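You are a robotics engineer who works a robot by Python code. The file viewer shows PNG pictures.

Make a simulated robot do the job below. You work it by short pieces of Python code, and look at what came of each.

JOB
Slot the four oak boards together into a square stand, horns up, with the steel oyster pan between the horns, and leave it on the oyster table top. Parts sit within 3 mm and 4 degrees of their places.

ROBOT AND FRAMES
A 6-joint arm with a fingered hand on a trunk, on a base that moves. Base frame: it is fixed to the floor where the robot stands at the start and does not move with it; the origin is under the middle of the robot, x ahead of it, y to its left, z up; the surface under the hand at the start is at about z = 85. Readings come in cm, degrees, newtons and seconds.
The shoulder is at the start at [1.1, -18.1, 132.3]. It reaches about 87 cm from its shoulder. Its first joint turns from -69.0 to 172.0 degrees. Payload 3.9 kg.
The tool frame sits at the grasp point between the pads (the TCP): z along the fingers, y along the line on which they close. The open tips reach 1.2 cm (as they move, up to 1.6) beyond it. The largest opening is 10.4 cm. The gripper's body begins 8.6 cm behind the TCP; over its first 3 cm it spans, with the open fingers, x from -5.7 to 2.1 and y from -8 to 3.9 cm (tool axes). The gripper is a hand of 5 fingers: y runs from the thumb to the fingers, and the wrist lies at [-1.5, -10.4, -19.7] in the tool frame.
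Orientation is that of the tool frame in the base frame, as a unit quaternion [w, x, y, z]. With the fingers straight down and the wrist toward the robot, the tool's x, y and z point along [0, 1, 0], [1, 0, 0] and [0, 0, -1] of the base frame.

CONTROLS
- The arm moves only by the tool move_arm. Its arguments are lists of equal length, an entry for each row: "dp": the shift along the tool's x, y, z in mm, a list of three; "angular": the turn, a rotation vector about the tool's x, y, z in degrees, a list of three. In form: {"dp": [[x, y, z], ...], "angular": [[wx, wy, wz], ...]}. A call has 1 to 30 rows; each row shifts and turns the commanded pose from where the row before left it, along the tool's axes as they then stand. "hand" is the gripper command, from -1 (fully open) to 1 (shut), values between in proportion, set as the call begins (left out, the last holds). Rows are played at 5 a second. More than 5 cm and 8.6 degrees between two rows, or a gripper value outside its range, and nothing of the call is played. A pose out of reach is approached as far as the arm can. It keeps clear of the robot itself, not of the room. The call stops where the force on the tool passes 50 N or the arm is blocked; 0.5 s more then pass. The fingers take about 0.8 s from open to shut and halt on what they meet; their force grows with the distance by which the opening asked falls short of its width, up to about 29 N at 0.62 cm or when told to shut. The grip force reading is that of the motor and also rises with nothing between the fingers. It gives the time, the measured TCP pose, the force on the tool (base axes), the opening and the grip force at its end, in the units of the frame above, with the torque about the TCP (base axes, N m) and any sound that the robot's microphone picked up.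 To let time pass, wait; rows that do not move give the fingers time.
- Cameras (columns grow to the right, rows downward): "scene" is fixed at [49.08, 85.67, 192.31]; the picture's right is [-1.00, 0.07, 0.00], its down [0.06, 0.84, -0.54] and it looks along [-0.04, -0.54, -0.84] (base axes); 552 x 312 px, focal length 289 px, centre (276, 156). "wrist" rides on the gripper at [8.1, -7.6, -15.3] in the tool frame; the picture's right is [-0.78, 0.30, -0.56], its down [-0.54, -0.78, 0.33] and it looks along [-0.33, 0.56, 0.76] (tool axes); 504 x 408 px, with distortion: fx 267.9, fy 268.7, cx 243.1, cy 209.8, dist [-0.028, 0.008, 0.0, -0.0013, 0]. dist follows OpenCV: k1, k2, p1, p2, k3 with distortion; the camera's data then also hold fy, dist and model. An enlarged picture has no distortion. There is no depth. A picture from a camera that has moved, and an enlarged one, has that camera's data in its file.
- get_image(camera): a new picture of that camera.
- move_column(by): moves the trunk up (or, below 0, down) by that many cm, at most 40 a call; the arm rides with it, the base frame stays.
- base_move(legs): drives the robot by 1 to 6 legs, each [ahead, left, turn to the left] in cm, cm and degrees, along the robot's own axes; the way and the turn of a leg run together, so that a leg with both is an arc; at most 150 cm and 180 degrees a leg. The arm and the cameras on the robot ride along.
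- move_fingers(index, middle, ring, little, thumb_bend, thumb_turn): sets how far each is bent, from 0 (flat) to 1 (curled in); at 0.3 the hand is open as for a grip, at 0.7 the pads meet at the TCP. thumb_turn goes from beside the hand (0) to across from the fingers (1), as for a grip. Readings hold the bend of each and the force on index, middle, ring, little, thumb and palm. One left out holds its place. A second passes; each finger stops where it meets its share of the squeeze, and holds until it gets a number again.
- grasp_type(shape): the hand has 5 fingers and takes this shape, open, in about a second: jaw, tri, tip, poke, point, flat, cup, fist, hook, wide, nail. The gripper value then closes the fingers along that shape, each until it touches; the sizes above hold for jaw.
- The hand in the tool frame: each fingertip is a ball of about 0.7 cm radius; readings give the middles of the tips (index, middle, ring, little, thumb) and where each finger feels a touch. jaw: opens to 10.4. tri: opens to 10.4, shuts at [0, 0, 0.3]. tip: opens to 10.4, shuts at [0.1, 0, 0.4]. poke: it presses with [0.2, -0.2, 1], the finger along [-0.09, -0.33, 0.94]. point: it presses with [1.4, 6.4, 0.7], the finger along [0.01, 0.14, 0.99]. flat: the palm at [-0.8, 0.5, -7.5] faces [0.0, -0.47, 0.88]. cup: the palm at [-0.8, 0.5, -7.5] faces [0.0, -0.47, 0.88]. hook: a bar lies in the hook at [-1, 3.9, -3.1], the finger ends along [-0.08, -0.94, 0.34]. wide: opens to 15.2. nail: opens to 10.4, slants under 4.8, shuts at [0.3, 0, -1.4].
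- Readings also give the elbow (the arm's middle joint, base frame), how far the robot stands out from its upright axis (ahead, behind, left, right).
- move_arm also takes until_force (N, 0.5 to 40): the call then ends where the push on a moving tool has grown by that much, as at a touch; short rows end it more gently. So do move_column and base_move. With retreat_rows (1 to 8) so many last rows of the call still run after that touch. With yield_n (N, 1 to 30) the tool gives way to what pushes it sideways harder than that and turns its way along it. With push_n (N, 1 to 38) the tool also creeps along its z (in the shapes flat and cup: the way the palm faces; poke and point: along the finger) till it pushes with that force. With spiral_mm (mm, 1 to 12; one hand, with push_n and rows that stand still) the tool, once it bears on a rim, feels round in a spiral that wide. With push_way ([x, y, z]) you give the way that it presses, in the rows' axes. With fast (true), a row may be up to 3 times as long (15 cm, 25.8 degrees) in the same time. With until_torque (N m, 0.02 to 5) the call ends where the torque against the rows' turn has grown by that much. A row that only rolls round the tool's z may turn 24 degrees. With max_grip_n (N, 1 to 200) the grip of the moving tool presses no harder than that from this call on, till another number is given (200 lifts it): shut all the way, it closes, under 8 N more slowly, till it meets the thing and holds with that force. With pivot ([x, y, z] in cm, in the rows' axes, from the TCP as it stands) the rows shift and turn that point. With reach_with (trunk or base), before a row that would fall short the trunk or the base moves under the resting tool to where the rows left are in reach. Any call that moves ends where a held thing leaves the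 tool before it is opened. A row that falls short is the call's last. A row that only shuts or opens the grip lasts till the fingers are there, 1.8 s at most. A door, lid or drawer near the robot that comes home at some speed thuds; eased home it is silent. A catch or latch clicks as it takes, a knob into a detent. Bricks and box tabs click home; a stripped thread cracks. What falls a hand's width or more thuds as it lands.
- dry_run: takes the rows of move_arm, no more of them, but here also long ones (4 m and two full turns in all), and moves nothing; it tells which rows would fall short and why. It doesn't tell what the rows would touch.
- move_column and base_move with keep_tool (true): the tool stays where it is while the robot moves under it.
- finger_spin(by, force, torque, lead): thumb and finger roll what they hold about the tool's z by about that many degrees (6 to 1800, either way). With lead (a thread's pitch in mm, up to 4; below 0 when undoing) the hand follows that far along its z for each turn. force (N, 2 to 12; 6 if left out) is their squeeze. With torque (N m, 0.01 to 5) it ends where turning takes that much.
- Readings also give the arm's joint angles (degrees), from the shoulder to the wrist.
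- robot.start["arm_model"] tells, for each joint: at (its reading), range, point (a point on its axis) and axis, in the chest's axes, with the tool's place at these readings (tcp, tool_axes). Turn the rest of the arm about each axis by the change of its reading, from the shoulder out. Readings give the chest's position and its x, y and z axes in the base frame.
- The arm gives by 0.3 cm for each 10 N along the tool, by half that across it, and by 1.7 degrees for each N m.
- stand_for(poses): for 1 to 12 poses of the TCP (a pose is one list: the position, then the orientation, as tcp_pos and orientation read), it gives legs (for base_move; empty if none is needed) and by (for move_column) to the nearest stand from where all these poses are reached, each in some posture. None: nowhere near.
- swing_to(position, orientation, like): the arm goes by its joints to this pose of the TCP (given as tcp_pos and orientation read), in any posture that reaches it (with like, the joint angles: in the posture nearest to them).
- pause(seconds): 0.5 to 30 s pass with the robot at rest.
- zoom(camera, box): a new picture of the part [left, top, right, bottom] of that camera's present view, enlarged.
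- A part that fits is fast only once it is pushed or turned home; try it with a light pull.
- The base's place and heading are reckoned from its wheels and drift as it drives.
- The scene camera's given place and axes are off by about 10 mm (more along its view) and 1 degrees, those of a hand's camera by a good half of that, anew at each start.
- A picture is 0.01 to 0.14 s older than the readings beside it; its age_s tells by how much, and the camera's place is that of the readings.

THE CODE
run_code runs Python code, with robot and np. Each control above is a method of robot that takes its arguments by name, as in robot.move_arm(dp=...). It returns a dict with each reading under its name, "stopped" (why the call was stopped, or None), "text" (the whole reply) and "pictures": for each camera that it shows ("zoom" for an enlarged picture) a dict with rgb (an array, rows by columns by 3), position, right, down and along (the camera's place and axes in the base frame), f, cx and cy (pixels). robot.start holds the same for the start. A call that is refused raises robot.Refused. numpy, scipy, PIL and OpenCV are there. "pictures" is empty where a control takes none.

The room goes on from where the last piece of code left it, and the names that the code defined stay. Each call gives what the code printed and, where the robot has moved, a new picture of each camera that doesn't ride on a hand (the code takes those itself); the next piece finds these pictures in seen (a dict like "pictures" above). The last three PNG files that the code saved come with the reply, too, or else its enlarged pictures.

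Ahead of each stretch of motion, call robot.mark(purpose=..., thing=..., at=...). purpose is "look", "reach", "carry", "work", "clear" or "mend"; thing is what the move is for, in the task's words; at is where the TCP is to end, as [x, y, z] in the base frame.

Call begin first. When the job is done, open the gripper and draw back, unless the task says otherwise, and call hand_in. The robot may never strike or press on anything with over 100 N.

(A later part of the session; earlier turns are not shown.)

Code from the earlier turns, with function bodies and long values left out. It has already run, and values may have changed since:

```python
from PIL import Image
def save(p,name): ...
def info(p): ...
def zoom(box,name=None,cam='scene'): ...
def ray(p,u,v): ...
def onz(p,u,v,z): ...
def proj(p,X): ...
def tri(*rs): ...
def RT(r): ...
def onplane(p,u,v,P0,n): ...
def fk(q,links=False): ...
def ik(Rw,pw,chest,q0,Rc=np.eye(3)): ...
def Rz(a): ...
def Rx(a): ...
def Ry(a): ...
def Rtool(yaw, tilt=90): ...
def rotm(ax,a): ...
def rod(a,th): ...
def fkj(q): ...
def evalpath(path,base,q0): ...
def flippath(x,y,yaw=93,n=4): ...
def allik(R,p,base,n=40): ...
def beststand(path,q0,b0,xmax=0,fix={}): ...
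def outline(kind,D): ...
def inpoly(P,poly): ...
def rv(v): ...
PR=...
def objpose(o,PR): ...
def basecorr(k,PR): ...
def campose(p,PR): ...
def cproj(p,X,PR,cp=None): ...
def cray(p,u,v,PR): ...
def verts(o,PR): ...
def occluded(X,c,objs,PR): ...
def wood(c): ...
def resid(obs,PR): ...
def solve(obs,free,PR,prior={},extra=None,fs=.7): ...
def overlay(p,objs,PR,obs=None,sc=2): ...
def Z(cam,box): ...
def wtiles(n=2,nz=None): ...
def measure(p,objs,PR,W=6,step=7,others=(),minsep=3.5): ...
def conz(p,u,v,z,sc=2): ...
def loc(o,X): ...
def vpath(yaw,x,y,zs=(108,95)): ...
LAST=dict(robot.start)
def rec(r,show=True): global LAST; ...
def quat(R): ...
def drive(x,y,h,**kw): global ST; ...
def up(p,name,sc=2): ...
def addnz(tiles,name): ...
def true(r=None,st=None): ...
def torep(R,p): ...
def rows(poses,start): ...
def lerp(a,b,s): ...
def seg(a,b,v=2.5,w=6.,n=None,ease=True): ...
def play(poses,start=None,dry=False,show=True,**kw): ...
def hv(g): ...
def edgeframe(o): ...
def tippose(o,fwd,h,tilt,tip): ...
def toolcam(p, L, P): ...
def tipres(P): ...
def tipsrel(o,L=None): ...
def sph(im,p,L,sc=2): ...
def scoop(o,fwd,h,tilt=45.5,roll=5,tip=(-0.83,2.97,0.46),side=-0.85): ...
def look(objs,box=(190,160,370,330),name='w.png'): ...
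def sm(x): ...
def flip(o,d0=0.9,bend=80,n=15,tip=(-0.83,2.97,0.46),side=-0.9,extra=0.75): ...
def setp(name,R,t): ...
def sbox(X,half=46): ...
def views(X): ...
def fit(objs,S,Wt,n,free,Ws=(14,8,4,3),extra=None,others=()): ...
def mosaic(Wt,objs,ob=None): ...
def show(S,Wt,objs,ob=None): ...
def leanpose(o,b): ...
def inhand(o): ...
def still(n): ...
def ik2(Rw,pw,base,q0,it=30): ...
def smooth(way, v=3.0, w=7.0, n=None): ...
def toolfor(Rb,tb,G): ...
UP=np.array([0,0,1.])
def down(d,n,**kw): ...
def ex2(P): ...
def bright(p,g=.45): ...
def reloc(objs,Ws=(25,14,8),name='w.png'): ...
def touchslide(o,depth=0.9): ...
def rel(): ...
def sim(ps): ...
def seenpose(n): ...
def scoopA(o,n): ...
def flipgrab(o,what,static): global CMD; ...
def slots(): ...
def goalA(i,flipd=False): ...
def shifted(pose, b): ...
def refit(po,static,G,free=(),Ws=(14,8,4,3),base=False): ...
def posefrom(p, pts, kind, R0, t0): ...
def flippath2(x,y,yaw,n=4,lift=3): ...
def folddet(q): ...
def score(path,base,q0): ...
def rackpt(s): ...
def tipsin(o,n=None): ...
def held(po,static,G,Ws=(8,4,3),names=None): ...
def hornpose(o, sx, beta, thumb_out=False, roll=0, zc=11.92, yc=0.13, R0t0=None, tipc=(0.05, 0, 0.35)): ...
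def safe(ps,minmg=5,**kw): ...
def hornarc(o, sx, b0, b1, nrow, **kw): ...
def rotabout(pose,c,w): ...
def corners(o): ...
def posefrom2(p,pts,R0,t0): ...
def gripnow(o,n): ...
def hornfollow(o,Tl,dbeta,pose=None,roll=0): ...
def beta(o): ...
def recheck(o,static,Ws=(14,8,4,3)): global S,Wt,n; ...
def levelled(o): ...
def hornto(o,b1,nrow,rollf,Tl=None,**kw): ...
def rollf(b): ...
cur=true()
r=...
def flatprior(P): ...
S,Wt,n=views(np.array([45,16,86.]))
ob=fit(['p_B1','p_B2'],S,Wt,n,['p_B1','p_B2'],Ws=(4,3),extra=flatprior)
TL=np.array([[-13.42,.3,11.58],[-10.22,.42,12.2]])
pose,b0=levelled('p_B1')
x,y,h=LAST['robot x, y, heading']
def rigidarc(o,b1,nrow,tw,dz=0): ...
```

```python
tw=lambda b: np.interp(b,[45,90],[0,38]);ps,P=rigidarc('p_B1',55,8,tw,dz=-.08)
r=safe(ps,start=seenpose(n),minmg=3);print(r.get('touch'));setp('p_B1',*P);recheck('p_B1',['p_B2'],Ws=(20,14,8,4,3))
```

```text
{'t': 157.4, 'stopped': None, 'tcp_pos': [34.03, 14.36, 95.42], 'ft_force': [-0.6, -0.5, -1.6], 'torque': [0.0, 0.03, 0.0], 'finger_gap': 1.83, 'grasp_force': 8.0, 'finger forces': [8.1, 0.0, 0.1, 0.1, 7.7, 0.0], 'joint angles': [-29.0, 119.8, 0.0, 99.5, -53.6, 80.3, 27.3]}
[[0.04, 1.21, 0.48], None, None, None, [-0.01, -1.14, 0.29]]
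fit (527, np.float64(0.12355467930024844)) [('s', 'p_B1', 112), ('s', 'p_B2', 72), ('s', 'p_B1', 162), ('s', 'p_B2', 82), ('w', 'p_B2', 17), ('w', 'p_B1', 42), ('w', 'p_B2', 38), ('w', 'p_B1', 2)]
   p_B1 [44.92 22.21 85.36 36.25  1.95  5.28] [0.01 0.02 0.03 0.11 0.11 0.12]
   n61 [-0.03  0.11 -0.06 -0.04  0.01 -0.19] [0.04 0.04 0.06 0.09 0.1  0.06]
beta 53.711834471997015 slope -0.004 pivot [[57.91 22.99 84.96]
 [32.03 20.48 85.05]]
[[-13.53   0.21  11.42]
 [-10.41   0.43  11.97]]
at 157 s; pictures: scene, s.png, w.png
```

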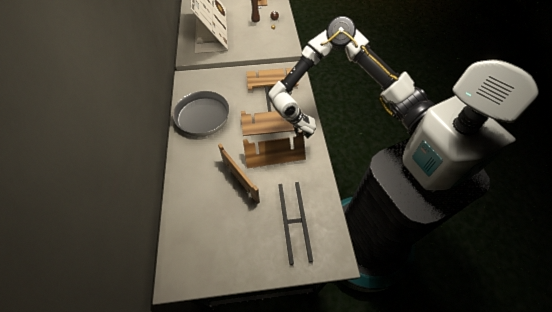

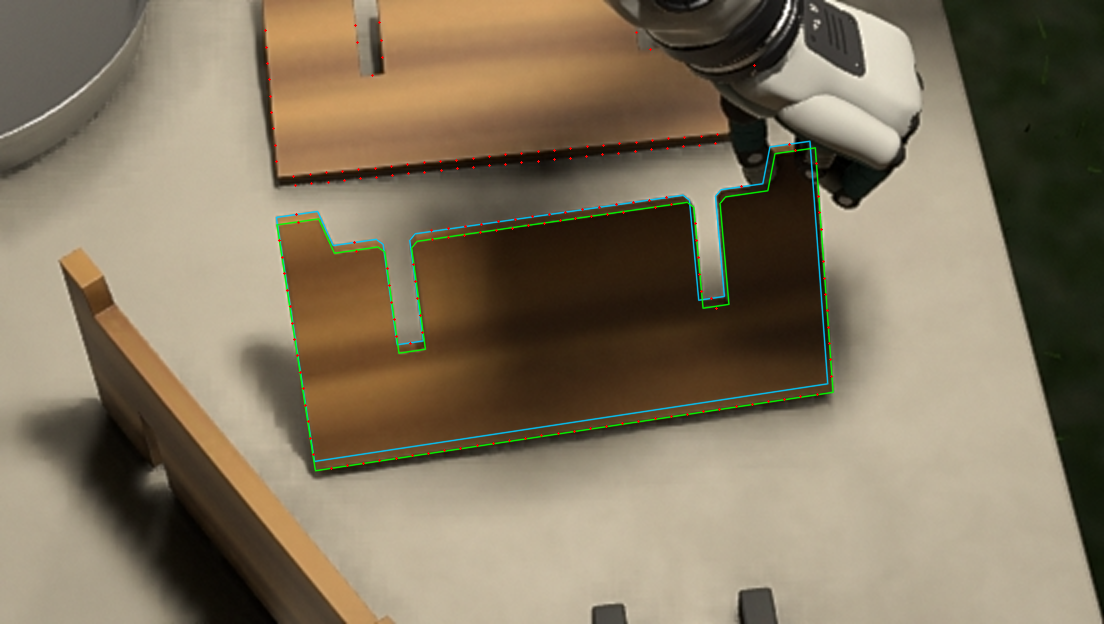

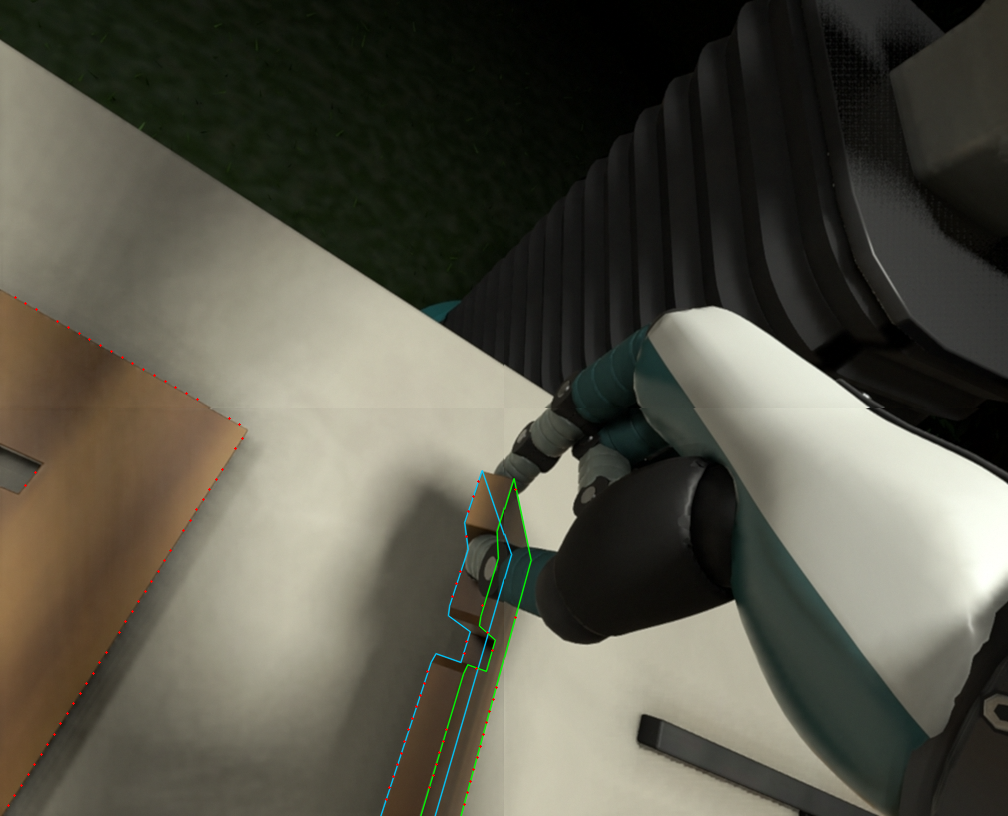

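```python
import inspect
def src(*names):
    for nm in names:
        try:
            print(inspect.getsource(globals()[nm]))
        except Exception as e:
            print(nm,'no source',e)
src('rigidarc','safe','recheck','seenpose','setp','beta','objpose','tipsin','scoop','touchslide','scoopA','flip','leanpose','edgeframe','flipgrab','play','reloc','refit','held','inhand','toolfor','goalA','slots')
print({k:v for k,v in PR.items()})
print(LAST.keys())
```

```text
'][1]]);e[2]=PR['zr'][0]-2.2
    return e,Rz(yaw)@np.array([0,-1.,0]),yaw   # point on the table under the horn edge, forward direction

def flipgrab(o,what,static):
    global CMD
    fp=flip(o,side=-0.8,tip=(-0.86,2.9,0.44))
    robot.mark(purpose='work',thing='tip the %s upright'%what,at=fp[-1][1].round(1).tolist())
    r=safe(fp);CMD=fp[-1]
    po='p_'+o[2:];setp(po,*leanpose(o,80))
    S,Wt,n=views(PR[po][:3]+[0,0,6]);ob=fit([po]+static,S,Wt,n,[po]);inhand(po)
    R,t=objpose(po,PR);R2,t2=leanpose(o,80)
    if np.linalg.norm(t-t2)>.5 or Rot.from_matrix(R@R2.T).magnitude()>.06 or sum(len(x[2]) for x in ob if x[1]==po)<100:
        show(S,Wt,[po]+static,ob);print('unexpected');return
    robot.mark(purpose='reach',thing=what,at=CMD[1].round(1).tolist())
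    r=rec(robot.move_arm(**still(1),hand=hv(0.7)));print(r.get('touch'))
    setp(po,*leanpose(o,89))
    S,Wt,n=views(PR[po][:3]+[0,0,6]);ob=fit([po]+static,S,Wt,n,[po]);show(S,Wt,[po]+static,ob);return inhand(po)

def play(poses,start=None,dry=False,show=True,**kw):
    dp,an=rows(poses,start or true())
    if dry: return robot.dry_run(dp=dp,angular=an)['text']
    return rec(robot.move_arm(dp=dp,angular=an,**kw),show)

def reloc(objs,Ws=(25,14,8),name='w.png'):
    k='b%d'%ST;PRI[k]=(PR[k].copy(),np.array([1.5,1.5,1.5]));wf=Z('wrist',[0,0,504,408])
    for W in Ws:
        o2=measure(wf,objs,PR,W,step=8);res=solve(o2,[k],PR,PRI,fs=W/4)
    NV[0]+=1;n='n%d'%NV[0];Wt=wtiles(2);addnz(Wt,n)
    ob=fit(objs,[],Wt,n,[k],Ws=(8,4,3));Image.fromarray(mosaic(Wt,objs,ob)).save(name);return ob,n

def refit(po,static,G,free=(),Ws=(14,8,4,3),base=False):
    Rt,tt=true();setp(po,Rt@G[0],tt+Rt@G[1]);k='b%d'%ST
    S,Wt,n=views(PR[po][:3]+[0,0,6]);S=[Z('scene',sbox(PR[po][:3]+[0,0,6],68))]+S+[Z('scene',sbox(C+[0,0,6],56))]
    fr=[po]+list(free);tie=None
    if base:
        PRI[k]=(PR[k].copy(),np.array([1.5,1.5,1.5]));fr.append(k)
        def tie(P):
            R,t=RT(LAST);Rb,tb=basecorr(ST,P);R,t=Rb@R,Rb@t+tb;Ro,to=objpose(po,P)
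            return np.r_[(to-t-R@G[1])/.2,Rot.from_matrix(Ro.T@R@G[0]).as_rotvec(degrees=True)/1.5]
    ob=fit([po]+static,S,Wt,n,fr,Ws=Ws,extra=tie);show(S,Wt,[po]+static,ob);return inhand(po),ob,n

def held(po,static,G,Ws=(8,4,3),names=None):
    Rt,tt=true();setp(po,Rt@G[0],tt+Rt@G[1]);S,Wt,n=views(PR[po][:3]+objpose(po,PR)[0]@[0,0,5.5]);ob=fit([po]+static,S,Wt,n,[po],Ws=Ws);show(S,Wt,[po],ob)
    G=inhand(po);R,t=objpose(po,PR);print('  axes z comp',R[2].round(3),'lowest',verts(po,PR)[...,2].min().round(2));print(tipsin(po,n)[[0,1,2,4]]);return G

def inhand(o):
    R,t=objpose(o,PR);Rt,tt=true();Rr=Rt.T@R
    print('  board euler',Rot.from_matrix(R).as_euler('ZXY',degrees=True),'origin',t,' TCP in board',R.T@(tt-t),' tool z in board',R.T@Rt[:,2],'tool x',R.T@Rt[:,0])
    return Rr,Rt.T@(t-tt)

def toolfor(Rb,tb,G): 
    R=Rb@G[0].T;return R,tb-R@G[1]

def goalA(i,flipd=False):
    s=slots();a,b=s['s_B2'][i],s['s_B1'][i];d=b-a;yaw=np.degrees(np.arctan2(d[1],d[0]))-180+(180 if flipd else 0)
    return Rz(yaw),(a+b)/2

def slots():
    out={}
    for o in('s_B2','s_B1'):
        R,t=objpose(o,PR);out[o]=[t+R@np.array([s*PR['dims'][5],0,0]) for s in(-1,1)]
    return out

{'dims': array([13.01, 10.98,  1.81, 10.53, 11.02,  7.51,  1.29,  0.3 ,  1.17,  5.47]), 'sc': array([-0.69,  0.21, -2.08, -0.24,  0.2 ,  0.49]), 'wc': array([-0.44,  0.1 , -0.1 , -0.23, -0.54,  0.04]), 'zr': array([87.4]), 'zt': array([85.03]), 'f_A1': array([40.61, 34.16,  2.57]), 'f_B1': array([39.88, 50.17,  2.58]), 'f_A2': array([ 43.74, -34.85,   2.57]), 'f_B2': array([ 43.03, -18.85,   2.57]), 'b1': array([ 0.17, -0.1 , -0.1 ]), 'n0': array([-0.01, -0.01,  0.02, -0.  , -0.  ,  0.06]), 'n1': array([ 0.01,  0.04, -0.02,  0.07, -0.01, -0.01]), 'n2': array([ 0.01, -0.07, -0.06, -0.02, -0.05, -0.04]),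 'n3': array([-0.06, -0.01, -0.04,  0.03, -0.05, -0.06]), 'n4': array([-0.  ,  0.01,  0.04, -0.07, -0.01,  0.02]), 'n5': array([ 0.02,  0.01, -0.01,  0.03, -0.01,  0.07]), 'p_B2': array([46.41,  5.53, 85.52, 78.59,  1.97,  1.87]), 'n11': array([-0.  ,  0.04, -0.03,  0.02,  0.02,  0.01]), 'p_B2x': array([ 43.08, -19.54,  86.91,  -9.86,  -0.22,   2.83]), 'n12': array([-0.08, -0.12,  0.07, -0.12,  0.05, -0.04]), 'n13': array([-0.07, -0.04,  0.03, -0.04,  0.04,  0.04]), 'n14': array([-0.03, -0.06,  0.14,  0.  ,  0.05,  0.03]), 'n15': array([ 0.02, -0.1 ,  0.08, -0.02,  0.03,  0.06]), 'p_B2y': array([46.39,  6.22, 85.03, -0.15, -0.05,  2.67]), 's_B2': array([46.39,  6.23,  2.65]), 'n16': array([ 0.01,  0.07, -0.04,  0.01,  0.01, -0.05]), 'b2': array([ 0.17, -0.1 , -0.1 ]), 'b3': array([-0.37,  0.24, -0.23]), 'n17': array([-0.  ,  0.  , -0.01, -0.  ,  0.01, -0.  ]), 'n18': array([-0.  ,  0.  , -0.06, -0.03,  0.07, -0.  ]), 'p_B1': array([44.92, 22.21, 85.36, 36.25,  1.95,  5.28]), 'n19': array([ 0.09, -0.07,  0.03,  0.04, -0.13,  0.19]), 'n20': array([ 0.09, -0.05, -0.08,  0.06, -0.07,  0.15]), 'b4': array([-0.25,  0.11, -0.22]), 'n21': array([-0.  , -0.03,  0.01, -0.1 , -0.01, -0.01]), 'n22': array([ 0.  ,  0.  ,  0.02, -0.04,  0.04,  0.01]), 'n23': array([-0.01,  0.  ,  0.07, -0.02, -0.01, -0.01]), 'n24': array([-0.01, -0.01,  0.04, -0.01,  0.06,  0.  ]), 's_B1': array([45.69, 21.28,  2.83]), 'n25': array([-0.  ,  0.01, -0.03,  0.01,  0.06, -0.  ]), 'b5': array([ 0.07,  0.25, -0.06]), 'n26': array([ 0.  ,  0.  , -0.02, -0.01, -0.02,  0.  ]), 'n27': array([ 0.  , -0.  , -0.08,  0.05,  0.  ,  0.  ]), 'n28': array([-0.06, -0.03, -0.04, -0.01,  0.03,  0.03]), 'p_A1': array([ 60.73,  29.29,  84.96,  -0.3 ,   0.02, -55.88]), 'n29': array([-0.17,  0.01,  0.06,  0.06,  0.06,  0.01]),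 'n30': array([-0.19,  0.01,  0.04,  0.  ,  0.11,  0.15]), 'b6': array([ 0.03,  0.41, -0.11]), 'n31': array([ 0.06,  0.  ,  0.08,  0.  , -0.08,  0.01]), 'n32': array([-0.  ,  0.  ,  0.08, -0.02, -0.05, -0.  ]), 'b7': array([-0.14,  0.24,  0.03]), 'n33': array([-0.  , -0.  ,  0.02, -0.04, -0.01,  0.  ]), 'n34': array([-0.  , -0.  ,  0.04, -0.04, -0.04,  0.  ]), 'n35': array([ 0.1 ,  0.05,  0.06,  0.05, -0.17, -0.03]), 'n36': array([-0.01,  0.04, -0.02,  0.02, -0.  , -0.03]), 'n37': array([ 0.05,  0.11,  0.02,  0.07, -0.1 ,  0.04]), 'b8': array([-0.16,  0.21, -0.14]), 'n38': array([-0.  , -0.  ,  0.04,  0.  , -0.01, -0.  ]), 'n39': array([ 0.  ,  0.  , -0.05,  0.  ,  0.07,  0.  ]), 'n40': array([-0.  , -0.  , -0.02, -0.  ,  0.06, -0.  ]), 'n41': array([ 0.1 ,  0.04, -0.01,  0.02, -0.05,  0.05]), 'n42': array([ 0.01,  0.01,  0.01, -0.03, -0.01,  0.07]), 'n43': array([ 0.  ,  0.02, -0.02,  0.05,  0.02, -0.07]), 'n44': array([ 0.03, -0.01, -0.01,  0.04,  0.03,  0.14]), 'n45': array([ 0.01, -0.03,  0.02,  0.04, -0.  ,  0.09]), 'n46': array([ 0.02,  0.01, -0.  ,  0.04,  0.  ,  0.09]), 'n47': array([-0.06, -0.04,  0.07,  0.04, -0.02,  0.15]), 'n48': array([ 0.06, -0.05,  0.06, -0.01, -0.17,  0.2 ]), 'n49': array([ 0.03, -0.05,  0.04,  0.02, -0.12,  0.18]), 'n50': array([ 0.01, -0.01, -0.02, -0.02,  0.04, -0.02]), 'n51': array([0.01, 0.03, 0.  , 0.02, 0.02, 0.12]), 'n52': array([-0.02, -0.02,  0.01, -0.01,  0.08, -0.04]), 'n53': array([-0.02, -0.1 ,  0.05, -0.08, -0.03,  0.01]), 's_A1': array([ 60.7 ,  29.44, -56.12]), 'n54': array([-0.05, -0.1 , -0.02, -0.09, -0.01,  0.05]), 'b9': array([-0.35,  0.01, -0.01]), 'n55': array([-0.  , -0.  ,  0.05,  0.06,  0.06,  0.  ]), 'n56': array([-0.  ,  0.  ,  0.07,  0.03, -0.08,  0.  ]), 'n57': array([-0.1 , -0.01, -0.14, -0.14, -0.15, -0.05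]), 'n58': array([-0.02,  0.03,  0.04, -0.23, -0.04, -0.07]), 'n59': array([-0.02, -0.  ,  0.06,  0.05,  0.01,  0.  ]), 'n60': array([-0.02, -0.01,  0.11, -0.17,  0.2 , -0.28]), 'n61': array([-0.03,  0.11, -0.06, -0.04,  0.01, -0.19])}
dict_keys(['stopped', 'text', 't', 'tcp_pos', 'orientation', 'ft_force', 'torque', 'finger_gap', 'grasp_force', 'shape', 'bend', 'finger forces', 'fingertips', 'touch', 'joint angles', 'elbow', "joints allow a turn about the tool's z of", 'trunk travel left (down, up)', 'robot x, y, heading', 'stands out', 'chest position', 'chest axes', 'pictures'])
at 157 s; pictures: none, as the robot has not moved
```

```python
recheck('p_B1',['p_B2'],Ws=(14,8,4,3))
tw=lambda b: np.interp(b,[45,90],[0,38])
ps,P=rigidarc('p_B1',90,7,tw,dz=-.15)
print([p[1].round(1) for p in ps]);print(play(ps,start=seenpose(n),dry=True));mg,qs=sim(ps);print(mg,np.array(qs).round(0))
Image.fromarray(robot.get_image(camera='scene')['pictures']['scene']['rgb']).resize((1104,624)).save('sc.png')
```

```text
fit (519, np.float64(0.12301252800288154)) [('s', 'p_B1', 114), ('s', 'p_B2', 70), ('s', 'p_B1', 160), ('s', 'p_B2', 82), ('w', 'p_B2', 15), ('w', 'p_B1', 39), ('w', 'p_B2', 37), ('w', 'p_B1', 2)]
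   p_B1 [44.92 22.22 85.37 36.25  1.91  5.33] [0.01 0.02 0.03 0.11 0.11 0.13]
   n62 [-0.02  0.11 -0.05 -0.03  0.01 -0.18] [0.04 0.04 0.05 0.09 0.1  0.06]
beta 53.71614603329229 slope -0.003 pivot [[57.91 23.   84.98]
 [32.03 20.48 85.05]]
[[-13.53   0.22  11.43]
 [-10.41   0.44  11.98]]
[array([33.6, 15.2, 95.7]), array([33.5, 16.1, 96.2]), array([33.4, 17.3, 96.6]), array([33.3, 18.5, 96.8]), array([33.2, 19.7, 97. ]), array([33.1, 20.8, 97. ]), array([33. , 21.6, 96.9])]
every row is in reach
fingertips at the last pose, as now bent (base frame): [[31.8, 21.2, 96.3], [32.6, 23.1, 102.6], [32.7, 24.9, 103.0], [32.8, 26.2, 103.3], [34.9, 21.5, 96.9]]
6.895873984986738 [[-29. 122.   0. 100. -52.  80.  28.]
 [-30. 124.   0. 101. -50.  78.  29.]
 [-30. 128.   0. 102. -48.  77.  30.]
 [-31. 131.   0. 103. -45.  75.  31.]
 [-32. 135.   0. 104. -43.  73.  31.]
 [-33. 138.   0. 105. -41.  71.  32.]
 [-34. 140.   0. 105. -39.  70.  32.]]
at 157 s; pictures: scene, s.png, w.png, sc.png
```

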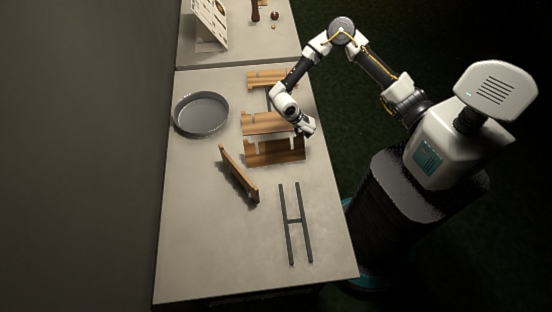

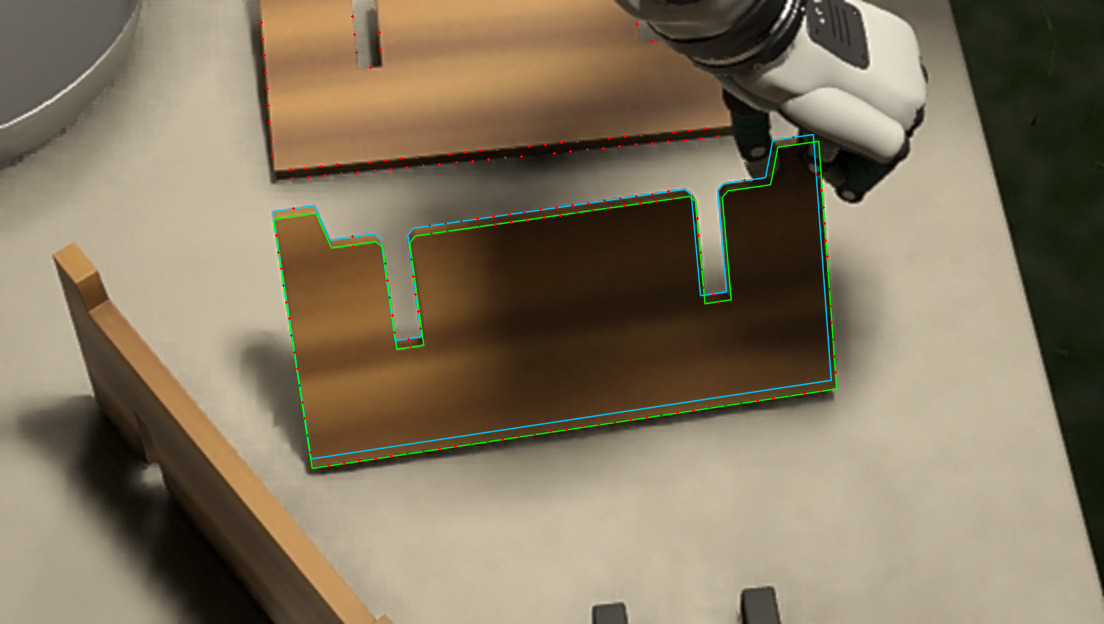

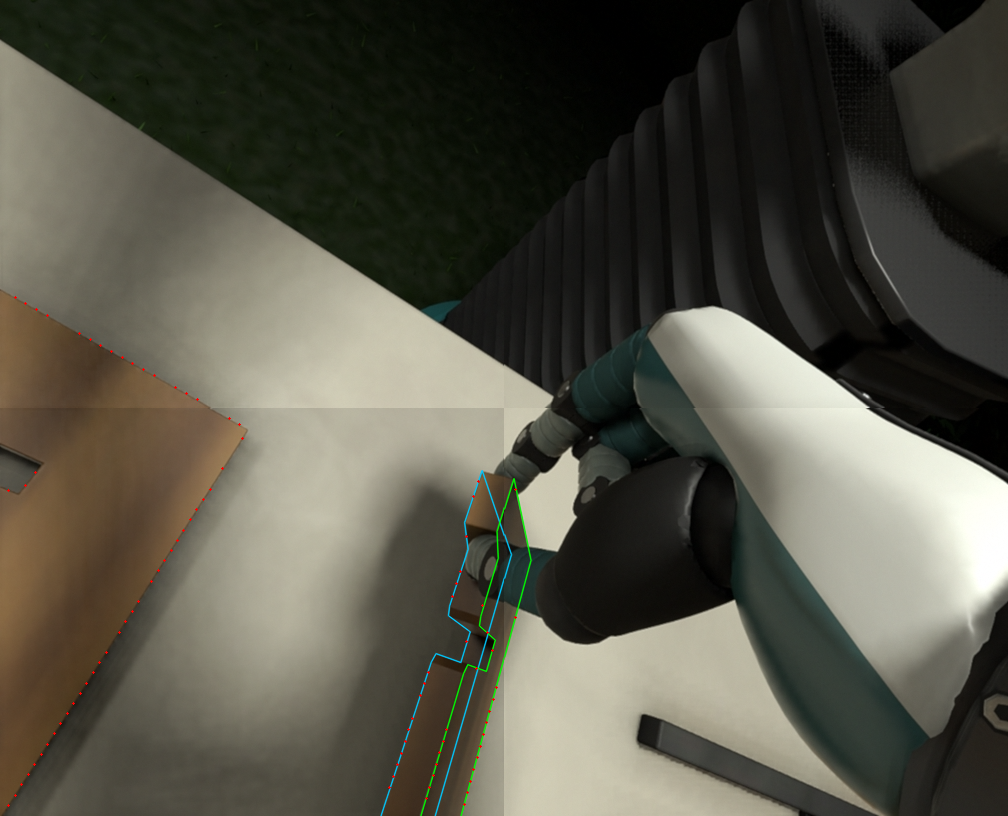

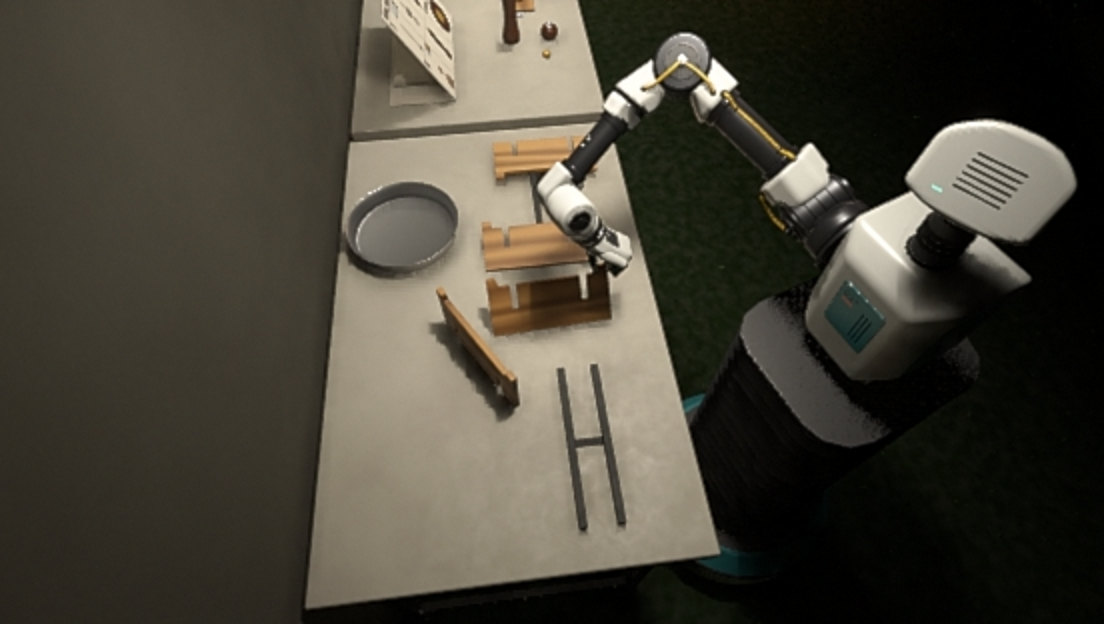

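```python
robot.mark(purpose='mend',thing='stand the fallen oak board upright again',at=ps[-1][1].round(1).tolist())
r=safe(ps,start=seenpose(n),minmg=3);setp('p_B1',*P);recheck('p_B1',['p_B2'],Ws=(20,14,8,4,3))
```

```text
{'t': 159.2, 'stopped': None, 'tcp_pos': [33.4, 21.54, 97.09], 'ft_force': [0.2, -0.3, 4.3], 'torque': [-0.05, 0.02, -0.02], 'finger_gap': 1.93, 'grasp_force': 8.2, 'finger forces': [8.3, 0.1, 0.0, 0.0, 9.5, 0.0], 'joint angles': [-34.5, 140.1, 0.0, 104.7, -39.4, 70.2, 31.9]}
fit (413, np.float64(0.1394948573942454)) [('s', 'p_B1', 97), ('s', 'p_B2', 48), ('s', 'p_B1', 141), ('s', 'p_B2', 49), ('w', 'p_B2', 10), ('w', 'p_B1', 56), ('w', 'p_B2', 10), ('w', 'p_B1', 2)]
   p_B1 [45.07 23.11 85.09  6.68  0.12  2.61] [0.02 0.03 0.05 0.08 0.13 0.09]
   n63 [ 0.03  0.03 -0.09 -0.09 -0.05 -0.04] [0.05 0.05 0.07 0.09 0.1  0.08]
beta 83.31857873527066 slope 0.0 pivot [[58.08 23.11 85.02]
 [32.11 21.92 85.01]]
[[-13.39   0.09  11.39]
 [-10.31   0.35  11.85]]
at 159 s; pictures: scene, s.png, w.png
```

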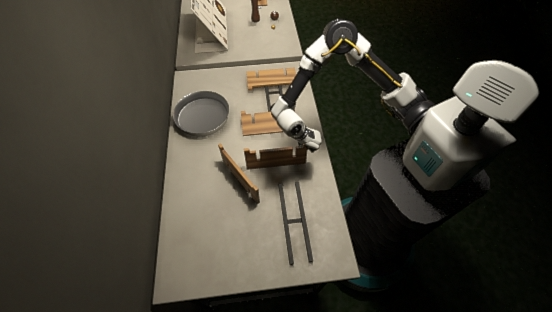

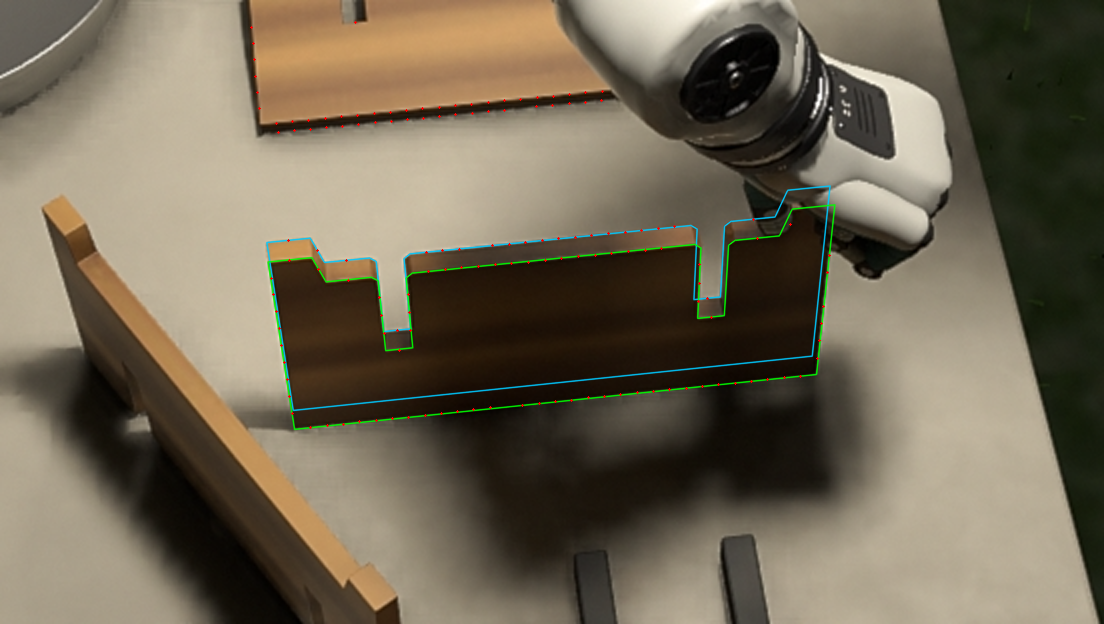

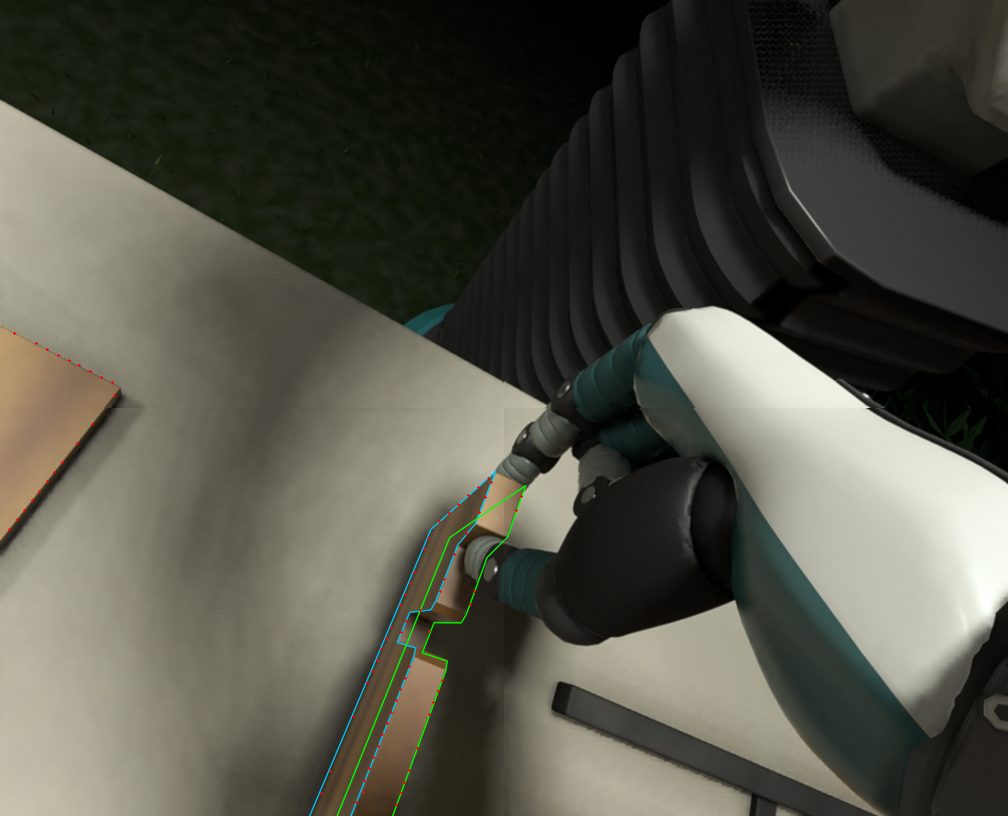

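```python
ps,P=rigidarc('p_B1',90,4,lambda b:0.,dz=0)
print([p[1].round(2) for p in ps])
robot.mark(purpose='mend',thing='stand the fallen oak board upright again',at=ps[-1][1].round(1).tolist())
r=safe(ps,start=seenpose(n),minmg=2);setp('p_B1',*P);recheck('p_B1',['p_B2'],Ws=(20,14,8,4,3))
```

```text
[array([33.08, 21.86, 96.99]), array([33.07, 22.26, 96.99]), array([33.05, 22.66, 96.97]), array([33.03, 22.96, 96.95])]
Traceback (most recent call last):
  File "code95", line 4, in <module>
    r=safe(ps,start=seenpose(n),minmg=2);setp('p_B1',*P);recheck('p_B1',['p_B2'],Ws=(20,14,8,4,3))
  File "code68", line 7, in safe
    assert t.startswith('every row') and mg>minmg,(t,mg,np.array(qs).round(0))
           ^^^^^^^^^^^^^^^^^^^^^^^^^^^^^^^^^^^^^^
AssertionError: ('would fall short: row 4 (row 4: joint 2 at its end (1 is at the shoulder); short by 0.4 cm and 2.0 degrees; the last pose is in reach with the trunk moved by -5.0 cm; with reach_with the robot looks for a place from which the rows are in reach)\nfingertips at the last pose, as now bent (base frame): [[31.9, 22.6, 96.2], [32.6, 25.2, 102.2], [32.7, 27.0, 102.4], [32.8, 28.3, 102.6], [35.0, 22.9, 96.8]]', np.float64(-2.4673356229704506), array([[-35., 142.,   0., 105., -38.,  70.,  33.],
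       [-36., 145.,   0., 105., -37.,  69.,  34.],
       [-37., 147.,   0., 105., -36.,  69.,  35.],
       [-37., 149.,   0., 105., -36.,  69.,  35.]]))
at 159 s; pictures: scene
```

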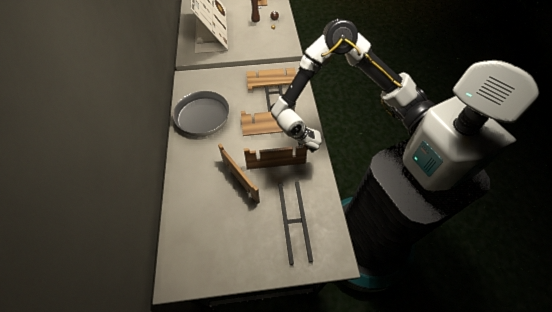

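```python
ps,P=rigidarc('p_B1',90,4,lambda b:1.1*b,dz=0)
print([p[1].round(2) for p in ps],sim(ps))
r=safe(ps,start=seenpose(n),minmg=2);setp('p_B1',*P);recheck('p_B1',['p_B2'],Ws=(20,14,8,4,3))
```

```text
[array([33.08, 21.85, 97.  ]), array([33.07, 22.24, 97.  ]), array([33.05, 22.63, 96.98]), array([33.04, 22.92, 96.96])] (np.float64(4.356557615348241), [array([-34.27, 140.72,   0.  , 104.93, -38.62,  69.85,  31.85]), array([-34.47, 141.41,   0.  , 105.04, -37.8 ,  69.38,  31.63]), array([-34.67, 142.1 ,   0.  , 105.14, -36.97,  68.9 ,  31.39]), array([-34.84, 142.62,   0.  , 105.21, -36.36,  68.55,  31.21])])
{'t': 160.4, 'stopped': None, 'tcp_pos': [33.32, 22.89, 97.11], 'ft_force': [0.9, 0.0, 4.0], 'torque': [-0.06, -0.02, 0.0], 'finger_gap': 1.93, 'grasp_force': 7.8, 'finger forces': [8.1, 0.0, 0.1, 0.0, 9.6, 0.0], 'joint angles': [-35.2, 142.6, 0.0, 105.1, -36.7, 68.6, 31.4]}
fit (391, np.float64(0.14028703697176503)) [('s', 'p_B1', 90), ('s', 'p_B2', 46), ('s', 'p_B1', 128), ('s', 'p_B2', 35), ('w', 'p_B2', 8), ('w', 'p_B1', 75), ('w', 'p_B2', 6), ('w', 'p_B1', 3)]
   p_B1 [45.08 23.12 85.02  0.3  -0.15  2.72] [0.02 0.03 0.06 0.07 0.12 0.08]
   n64 [ 0.14  0.02 -0.08 -0.09 -0.13 -0.08] [0.04 0.05 0.07 0.08 0.1  0.07]
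beta 89.7027835201437 slope 0.003 pivot [[58.09 23.14 85.05]
 [32.12 21.9  84.98]]
[[-13.26   0.18  11.43]
 [-10.18   0.37  11.93]]
at 160 s; pictures: scene, s.png, w.png
```

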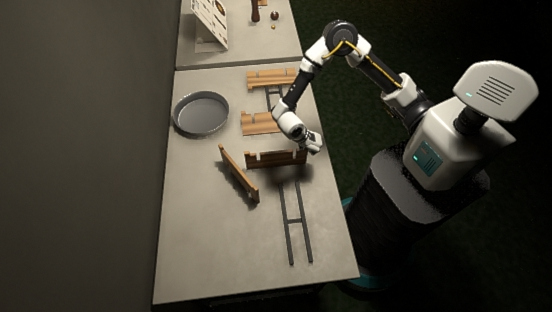

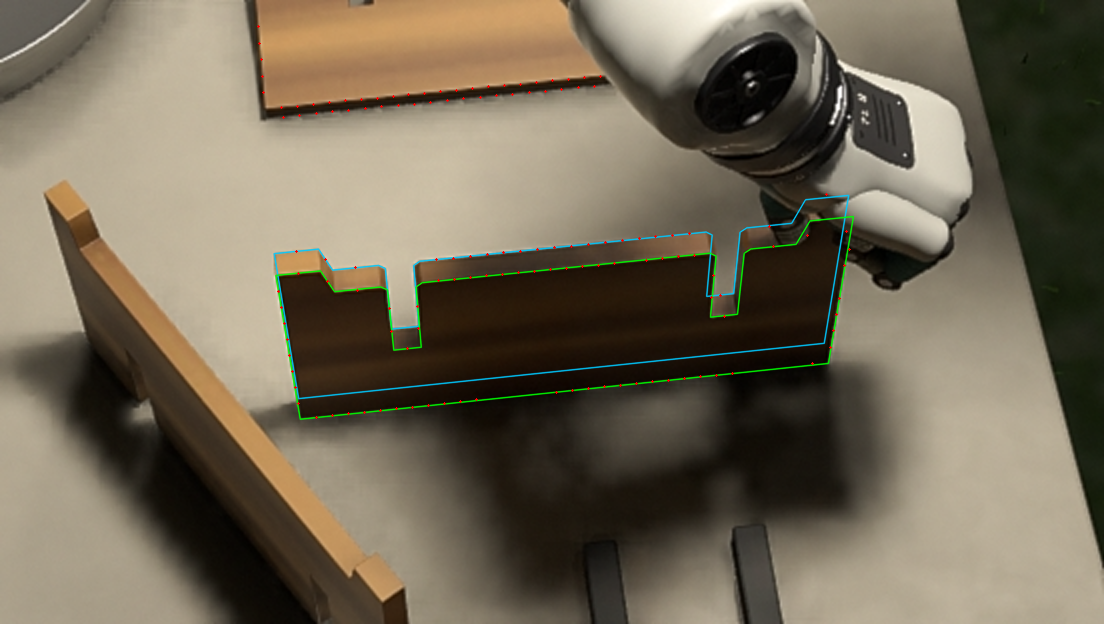

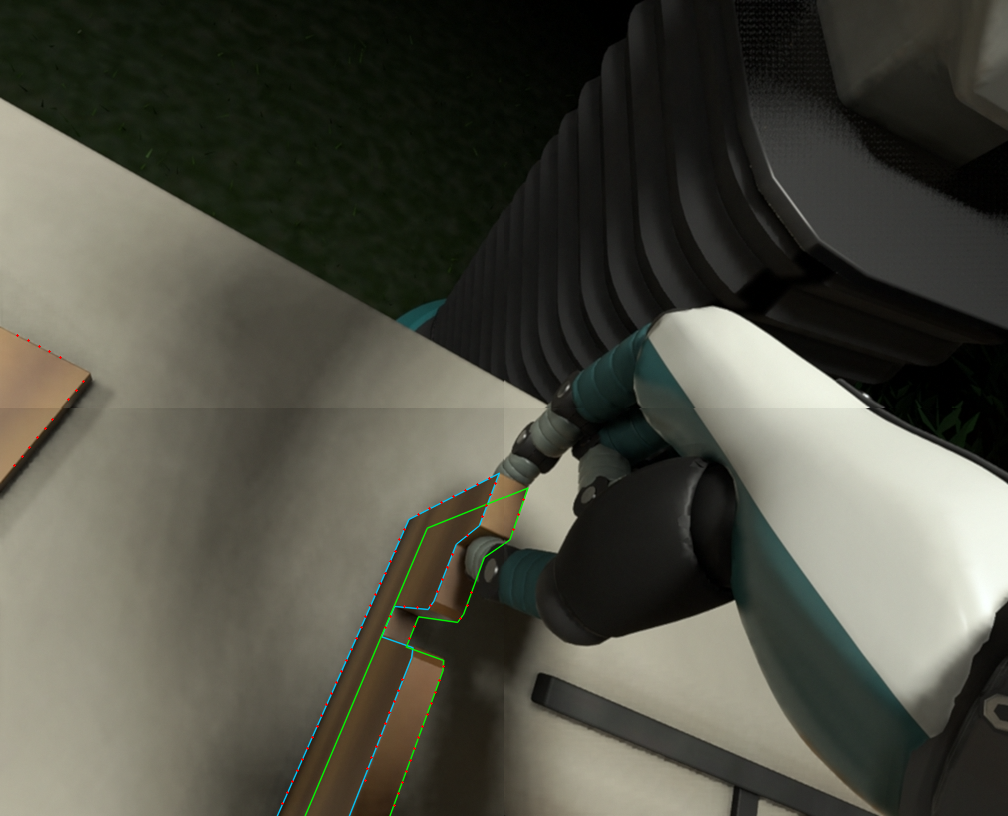

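```python
R,t=true()
ps=[(R,t+UP*d) for d in (0.4,1.2,2.4,3.6,4.5)]
print(sim(ps),play(ps,dry=True))
robot.mark(purpose='clear',thing='let go of the standing oak board',at=ps[-1][1].round(1).tolist())
r=rec(robot.move_arm(**still(3),hand=0.15));print(r['touch']);print(tipsin('p_B1')[[0,4]])
if r['finger_gap']>3.5:
    r=safe(ps,minmg=1)
PR['s_B1']=np.array([45.08,23.12,2.72])
S,Wt,n=views(np.array([45,23,91.]));S=[Z('scene',sbox(np.array([45,23,91.]),62))]+S
ob=fit(['s_B1','p_B2'],S,Wt,n,['s_B1']);show(S,Wt,['s_B1','p_B2'],ob)
```

```text
(np.float64(4.142398550555711), [array([-33.95, 142.61,   0.  , 105.48, -36.45,  69.24,  31.52]), array([-32.74, 142.55,   0.  , 105.56, -36.33,  70.37,  31.59]), array([-30.96, 142.48,   0.  , 105.65, -36.13,  72.07,  31.67]), array([-29.23, 142.49,   0.  , 105.64, -35.84,  73.78,  31.68]), array([-27.98, 142.55,   0.  , 105.58, -35.57,  75.06,  31.64])]) every row is in reach
fingertips at the last pose, as now bent (base frame): [[31.9, 22.6, 100.8], [32.6, 24.4, 107.1], [32.7, 26.2, 107.5], [32.8, 27.5, 107.8], [35.0, 22.8, 101.3]]
{'t': 162.8, 'stopped': None, 'tcp_pos': [33.31, 22.7, 97.09], 'ft_force': [0.0, 1.0, 0.2], 'torque': [-0.01, -0.01, 0.01], 'finger_gap': 4.44, 'grasp_force': 0.1, 'finger forces': [0.1, 0.1, 0.1, 0.1, 0.0, 0.0], 'joint angles': [-35.2, 142.5, 0.0, 105.0, -36.7, 68.7, 31.3]}
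Traceback (most recent call last):
  File "code97", line 5, in <module>
    r=rec(robot.move_arm(**still(3),hand=0.15));print(r['touch']);print(tipsin('p_B1')[[0,4]])
                                                      ~^^^^^^^^^
KeyError: 'touch'
at 163 s; pictures: scene
```

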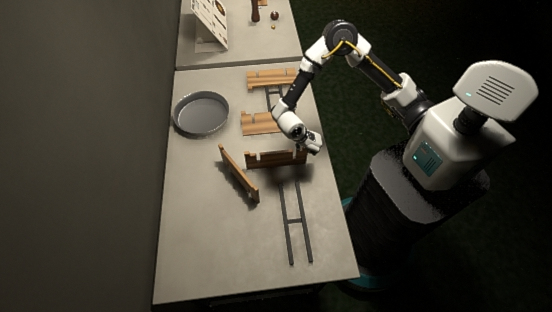

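```python
PR['s_B1']=np.array([45.08,23.12,2.72])
S,Wt,n=views(np.array([45,23,91.]));S=[Z('scene',sbox(np.array([45,23,91.]),62)),Z('scene',sbox(np.array([46,0,87.]),52))]+S
ob=fit(['s_B1','p_B2'],S,Wt,n,['s_B1']);show(S,Wt,['s_B1','p_B2'],ob)
TP=np.array((-0.86,2.9,0.44))
def fr2(o='p_B2'):
    R,t=objpose(o,PR);P=t+R@[0,-.6,0];P[2]=PR['zt'][0];ax=R[:,0].copy();ax[2]=0;ax/=np.linalg.norm(ax);f=np.cross(UP,ax);E=t+R@[0,-.6,11]
    return P,ax,f,np.degrees(np.arctan2(ax[1],ax[0])),np.degrees(np.arcsin((E[2]-P[2])/11)),E
def scoop2(FR,fwd,h,xo,tilt=45.5,roll=5):
    P,ax,f,yaw,b0,E=FR;R=rv(f*roll)@Rtool(270+yaw,tilt);e=E.copy();e[2]=PR['zt'][0]
    return R,e+f*fwd+ax*xo+UP*h-R@TP
def flip2(FR,xo,x1=-0.85,d0=0.9,bend=80,n=16,extra=.9):
    P,ax,f,yaw,b0,E=FR;out=[];bs=[]
    for k in range(1,n+1):
        u=k/n;u=.4*u+.6*sm(u);b=b0+(bend-b0)*u;th=45.5+44.5*u
        d=d0+.7*np.radians(b-b0-(th-45.5))+extra*sm((b-58)/(bend-58));br=np.radians(b)
        F=P+(11-d)*(-f*np.cos(br)+UP*np.sin(br))+.72*(-f*np.sin(br)-UP*np.cos(br))+ax*(xo+(x1-xo)*sm((b-60)/(bend-60)))
        R=rv(f*5*(1-sm(u*1.3)))@Rtool(270+yaw,th);out.append((R,F-R@TP));bs.append(b)
    return out,bs
def lean2(FR,b):
    P,ax,f,yaw,b0,E=FR;R=Rz(yaw)@Rx(90-b);return R,P-R@np.array([0,-.6,0])
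FR=fr2();print(FR)
XO=-3.9
fp,bs=flip2(FR,XO);print(np.round(bs));print(np.array([p[1] for p in fp]).round(1))
a=scoop2(FR,-1.3,2.6,XO);b=scoop2(FR,.9,.98,XO)
print('tips rel',(np.array([[0,2.9,.44],[-1.72,2.9,.44]])@b[0].T+b[1]))
def goalB2():
    R,t=objpose('s_B1',PR);return R,t-R[:,1]*15.0
gb=goalB2();print(gb[1])
end=(Rtool(270+2.72),gb[1]+UP*9.3)
path=[a,b]+fp[::3]+[end,(end[0],end[1]+UP*6)]
for B in [(-9.0,38.9,22.1),(-5.5,47.5,12),(-5,52,5),(-5,55,8),(-4.7,60,5)]:
    mg,qs=score([torep(*p) for p in path],(*B,-12),[-46,105,0,55,-41,62,-124]);print(B,round(mg,1),qs[0].round(),qs[-1].round())
```

```text
fit (501, np.float64(0.15347610414045576)) [('s', 's_B1', 92), ('s', 'p_B2', 46), ('s', 's_B1', 2), ('s', 'p_B2', 87), ('s', 's_B1', 133), ('s', 'p_B2', 49), ('w', 'p_B2', 11), ('w', 's_B1', 72), ('w', 'p_B2', 7), ('w', 's_B1', 2)]
   s_B1 [45.06 23.13  2.65] [0.01 0.01 0.06]
   n65 [ 0.04 -0.02 -0.03 -0.03 -0.03 -0.06] [0.04 0.03 0.03 0.06 0.09 0.06]
(array([46.41,  5.41, 85.03]), array([1.  , 0.04, 0.  ]), array([-0.04,  1.  ,  0.  ]), np.float64(2.4867849519001672), np.float64(10.844603969397733), array([46.89, -5.37, 87.1 ]))
[13. 16. 20. 24. 29. 34. 40. 45. 51. 56. 62. 67. 71. 75. 78. 80.]
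[[43.9 -2.9 88.8]
 [43.9 -2.7 89.3]
 [43.9 -2.4 89.9]
 [43.8 -2.1 90.5]
 [43.8 -1.6 91.2]
 [43.7 -1.1 91.8]
 [43.7 -0.4 92.5]
 [43.6  0.3 93.1]
 [43.6  1.1 93.6]
 [43.5  1.9 94.1]
 [43.5  2.8 94.4]
 [44.2  3.7 94.4]
 [45.2  4.5 94.3]
 [45.9  5.2 94.2]
 [46.3  5.7 94.1]
 [46.4  6.1 94.1]]
tips rel [[43.81 -4.6  85.94]
 [42.1  -4.67 86.09]]
[45.76  8.15 85.03]
(-9.0, 38.9, 22.1) -70.4 [ -25.   94.    0.   54.  -64.   77. -110.] [-28. 133.   0.  92. -83.  76. -54.]
(-5.5, 47.5, 12) 4.3 [ -62.  113.    0.   40.  -23.   71. -133.] [-29. 136.   0.  90. -84.  69. -62.]
(-5, 52, 5) -52.8 [ -88.  126.    0.   14.    2.   84. -144.] [-36. 143.   0.  84. -77.  62. -70.]
(-5, 55, 8) -167.4 [ -85.  121.    0.   19.   -1.   82. -150.] [-223.   42.    0.  -64.  107.   62.  -85.]
(-4.7, 60, 5) -240.3 [ -88.  124.    0.   15.    2.   84. -157.] [-35. 133.   0.  75. -82.  63. -80.]
at 163 s; pictures: s.png, w.png
```

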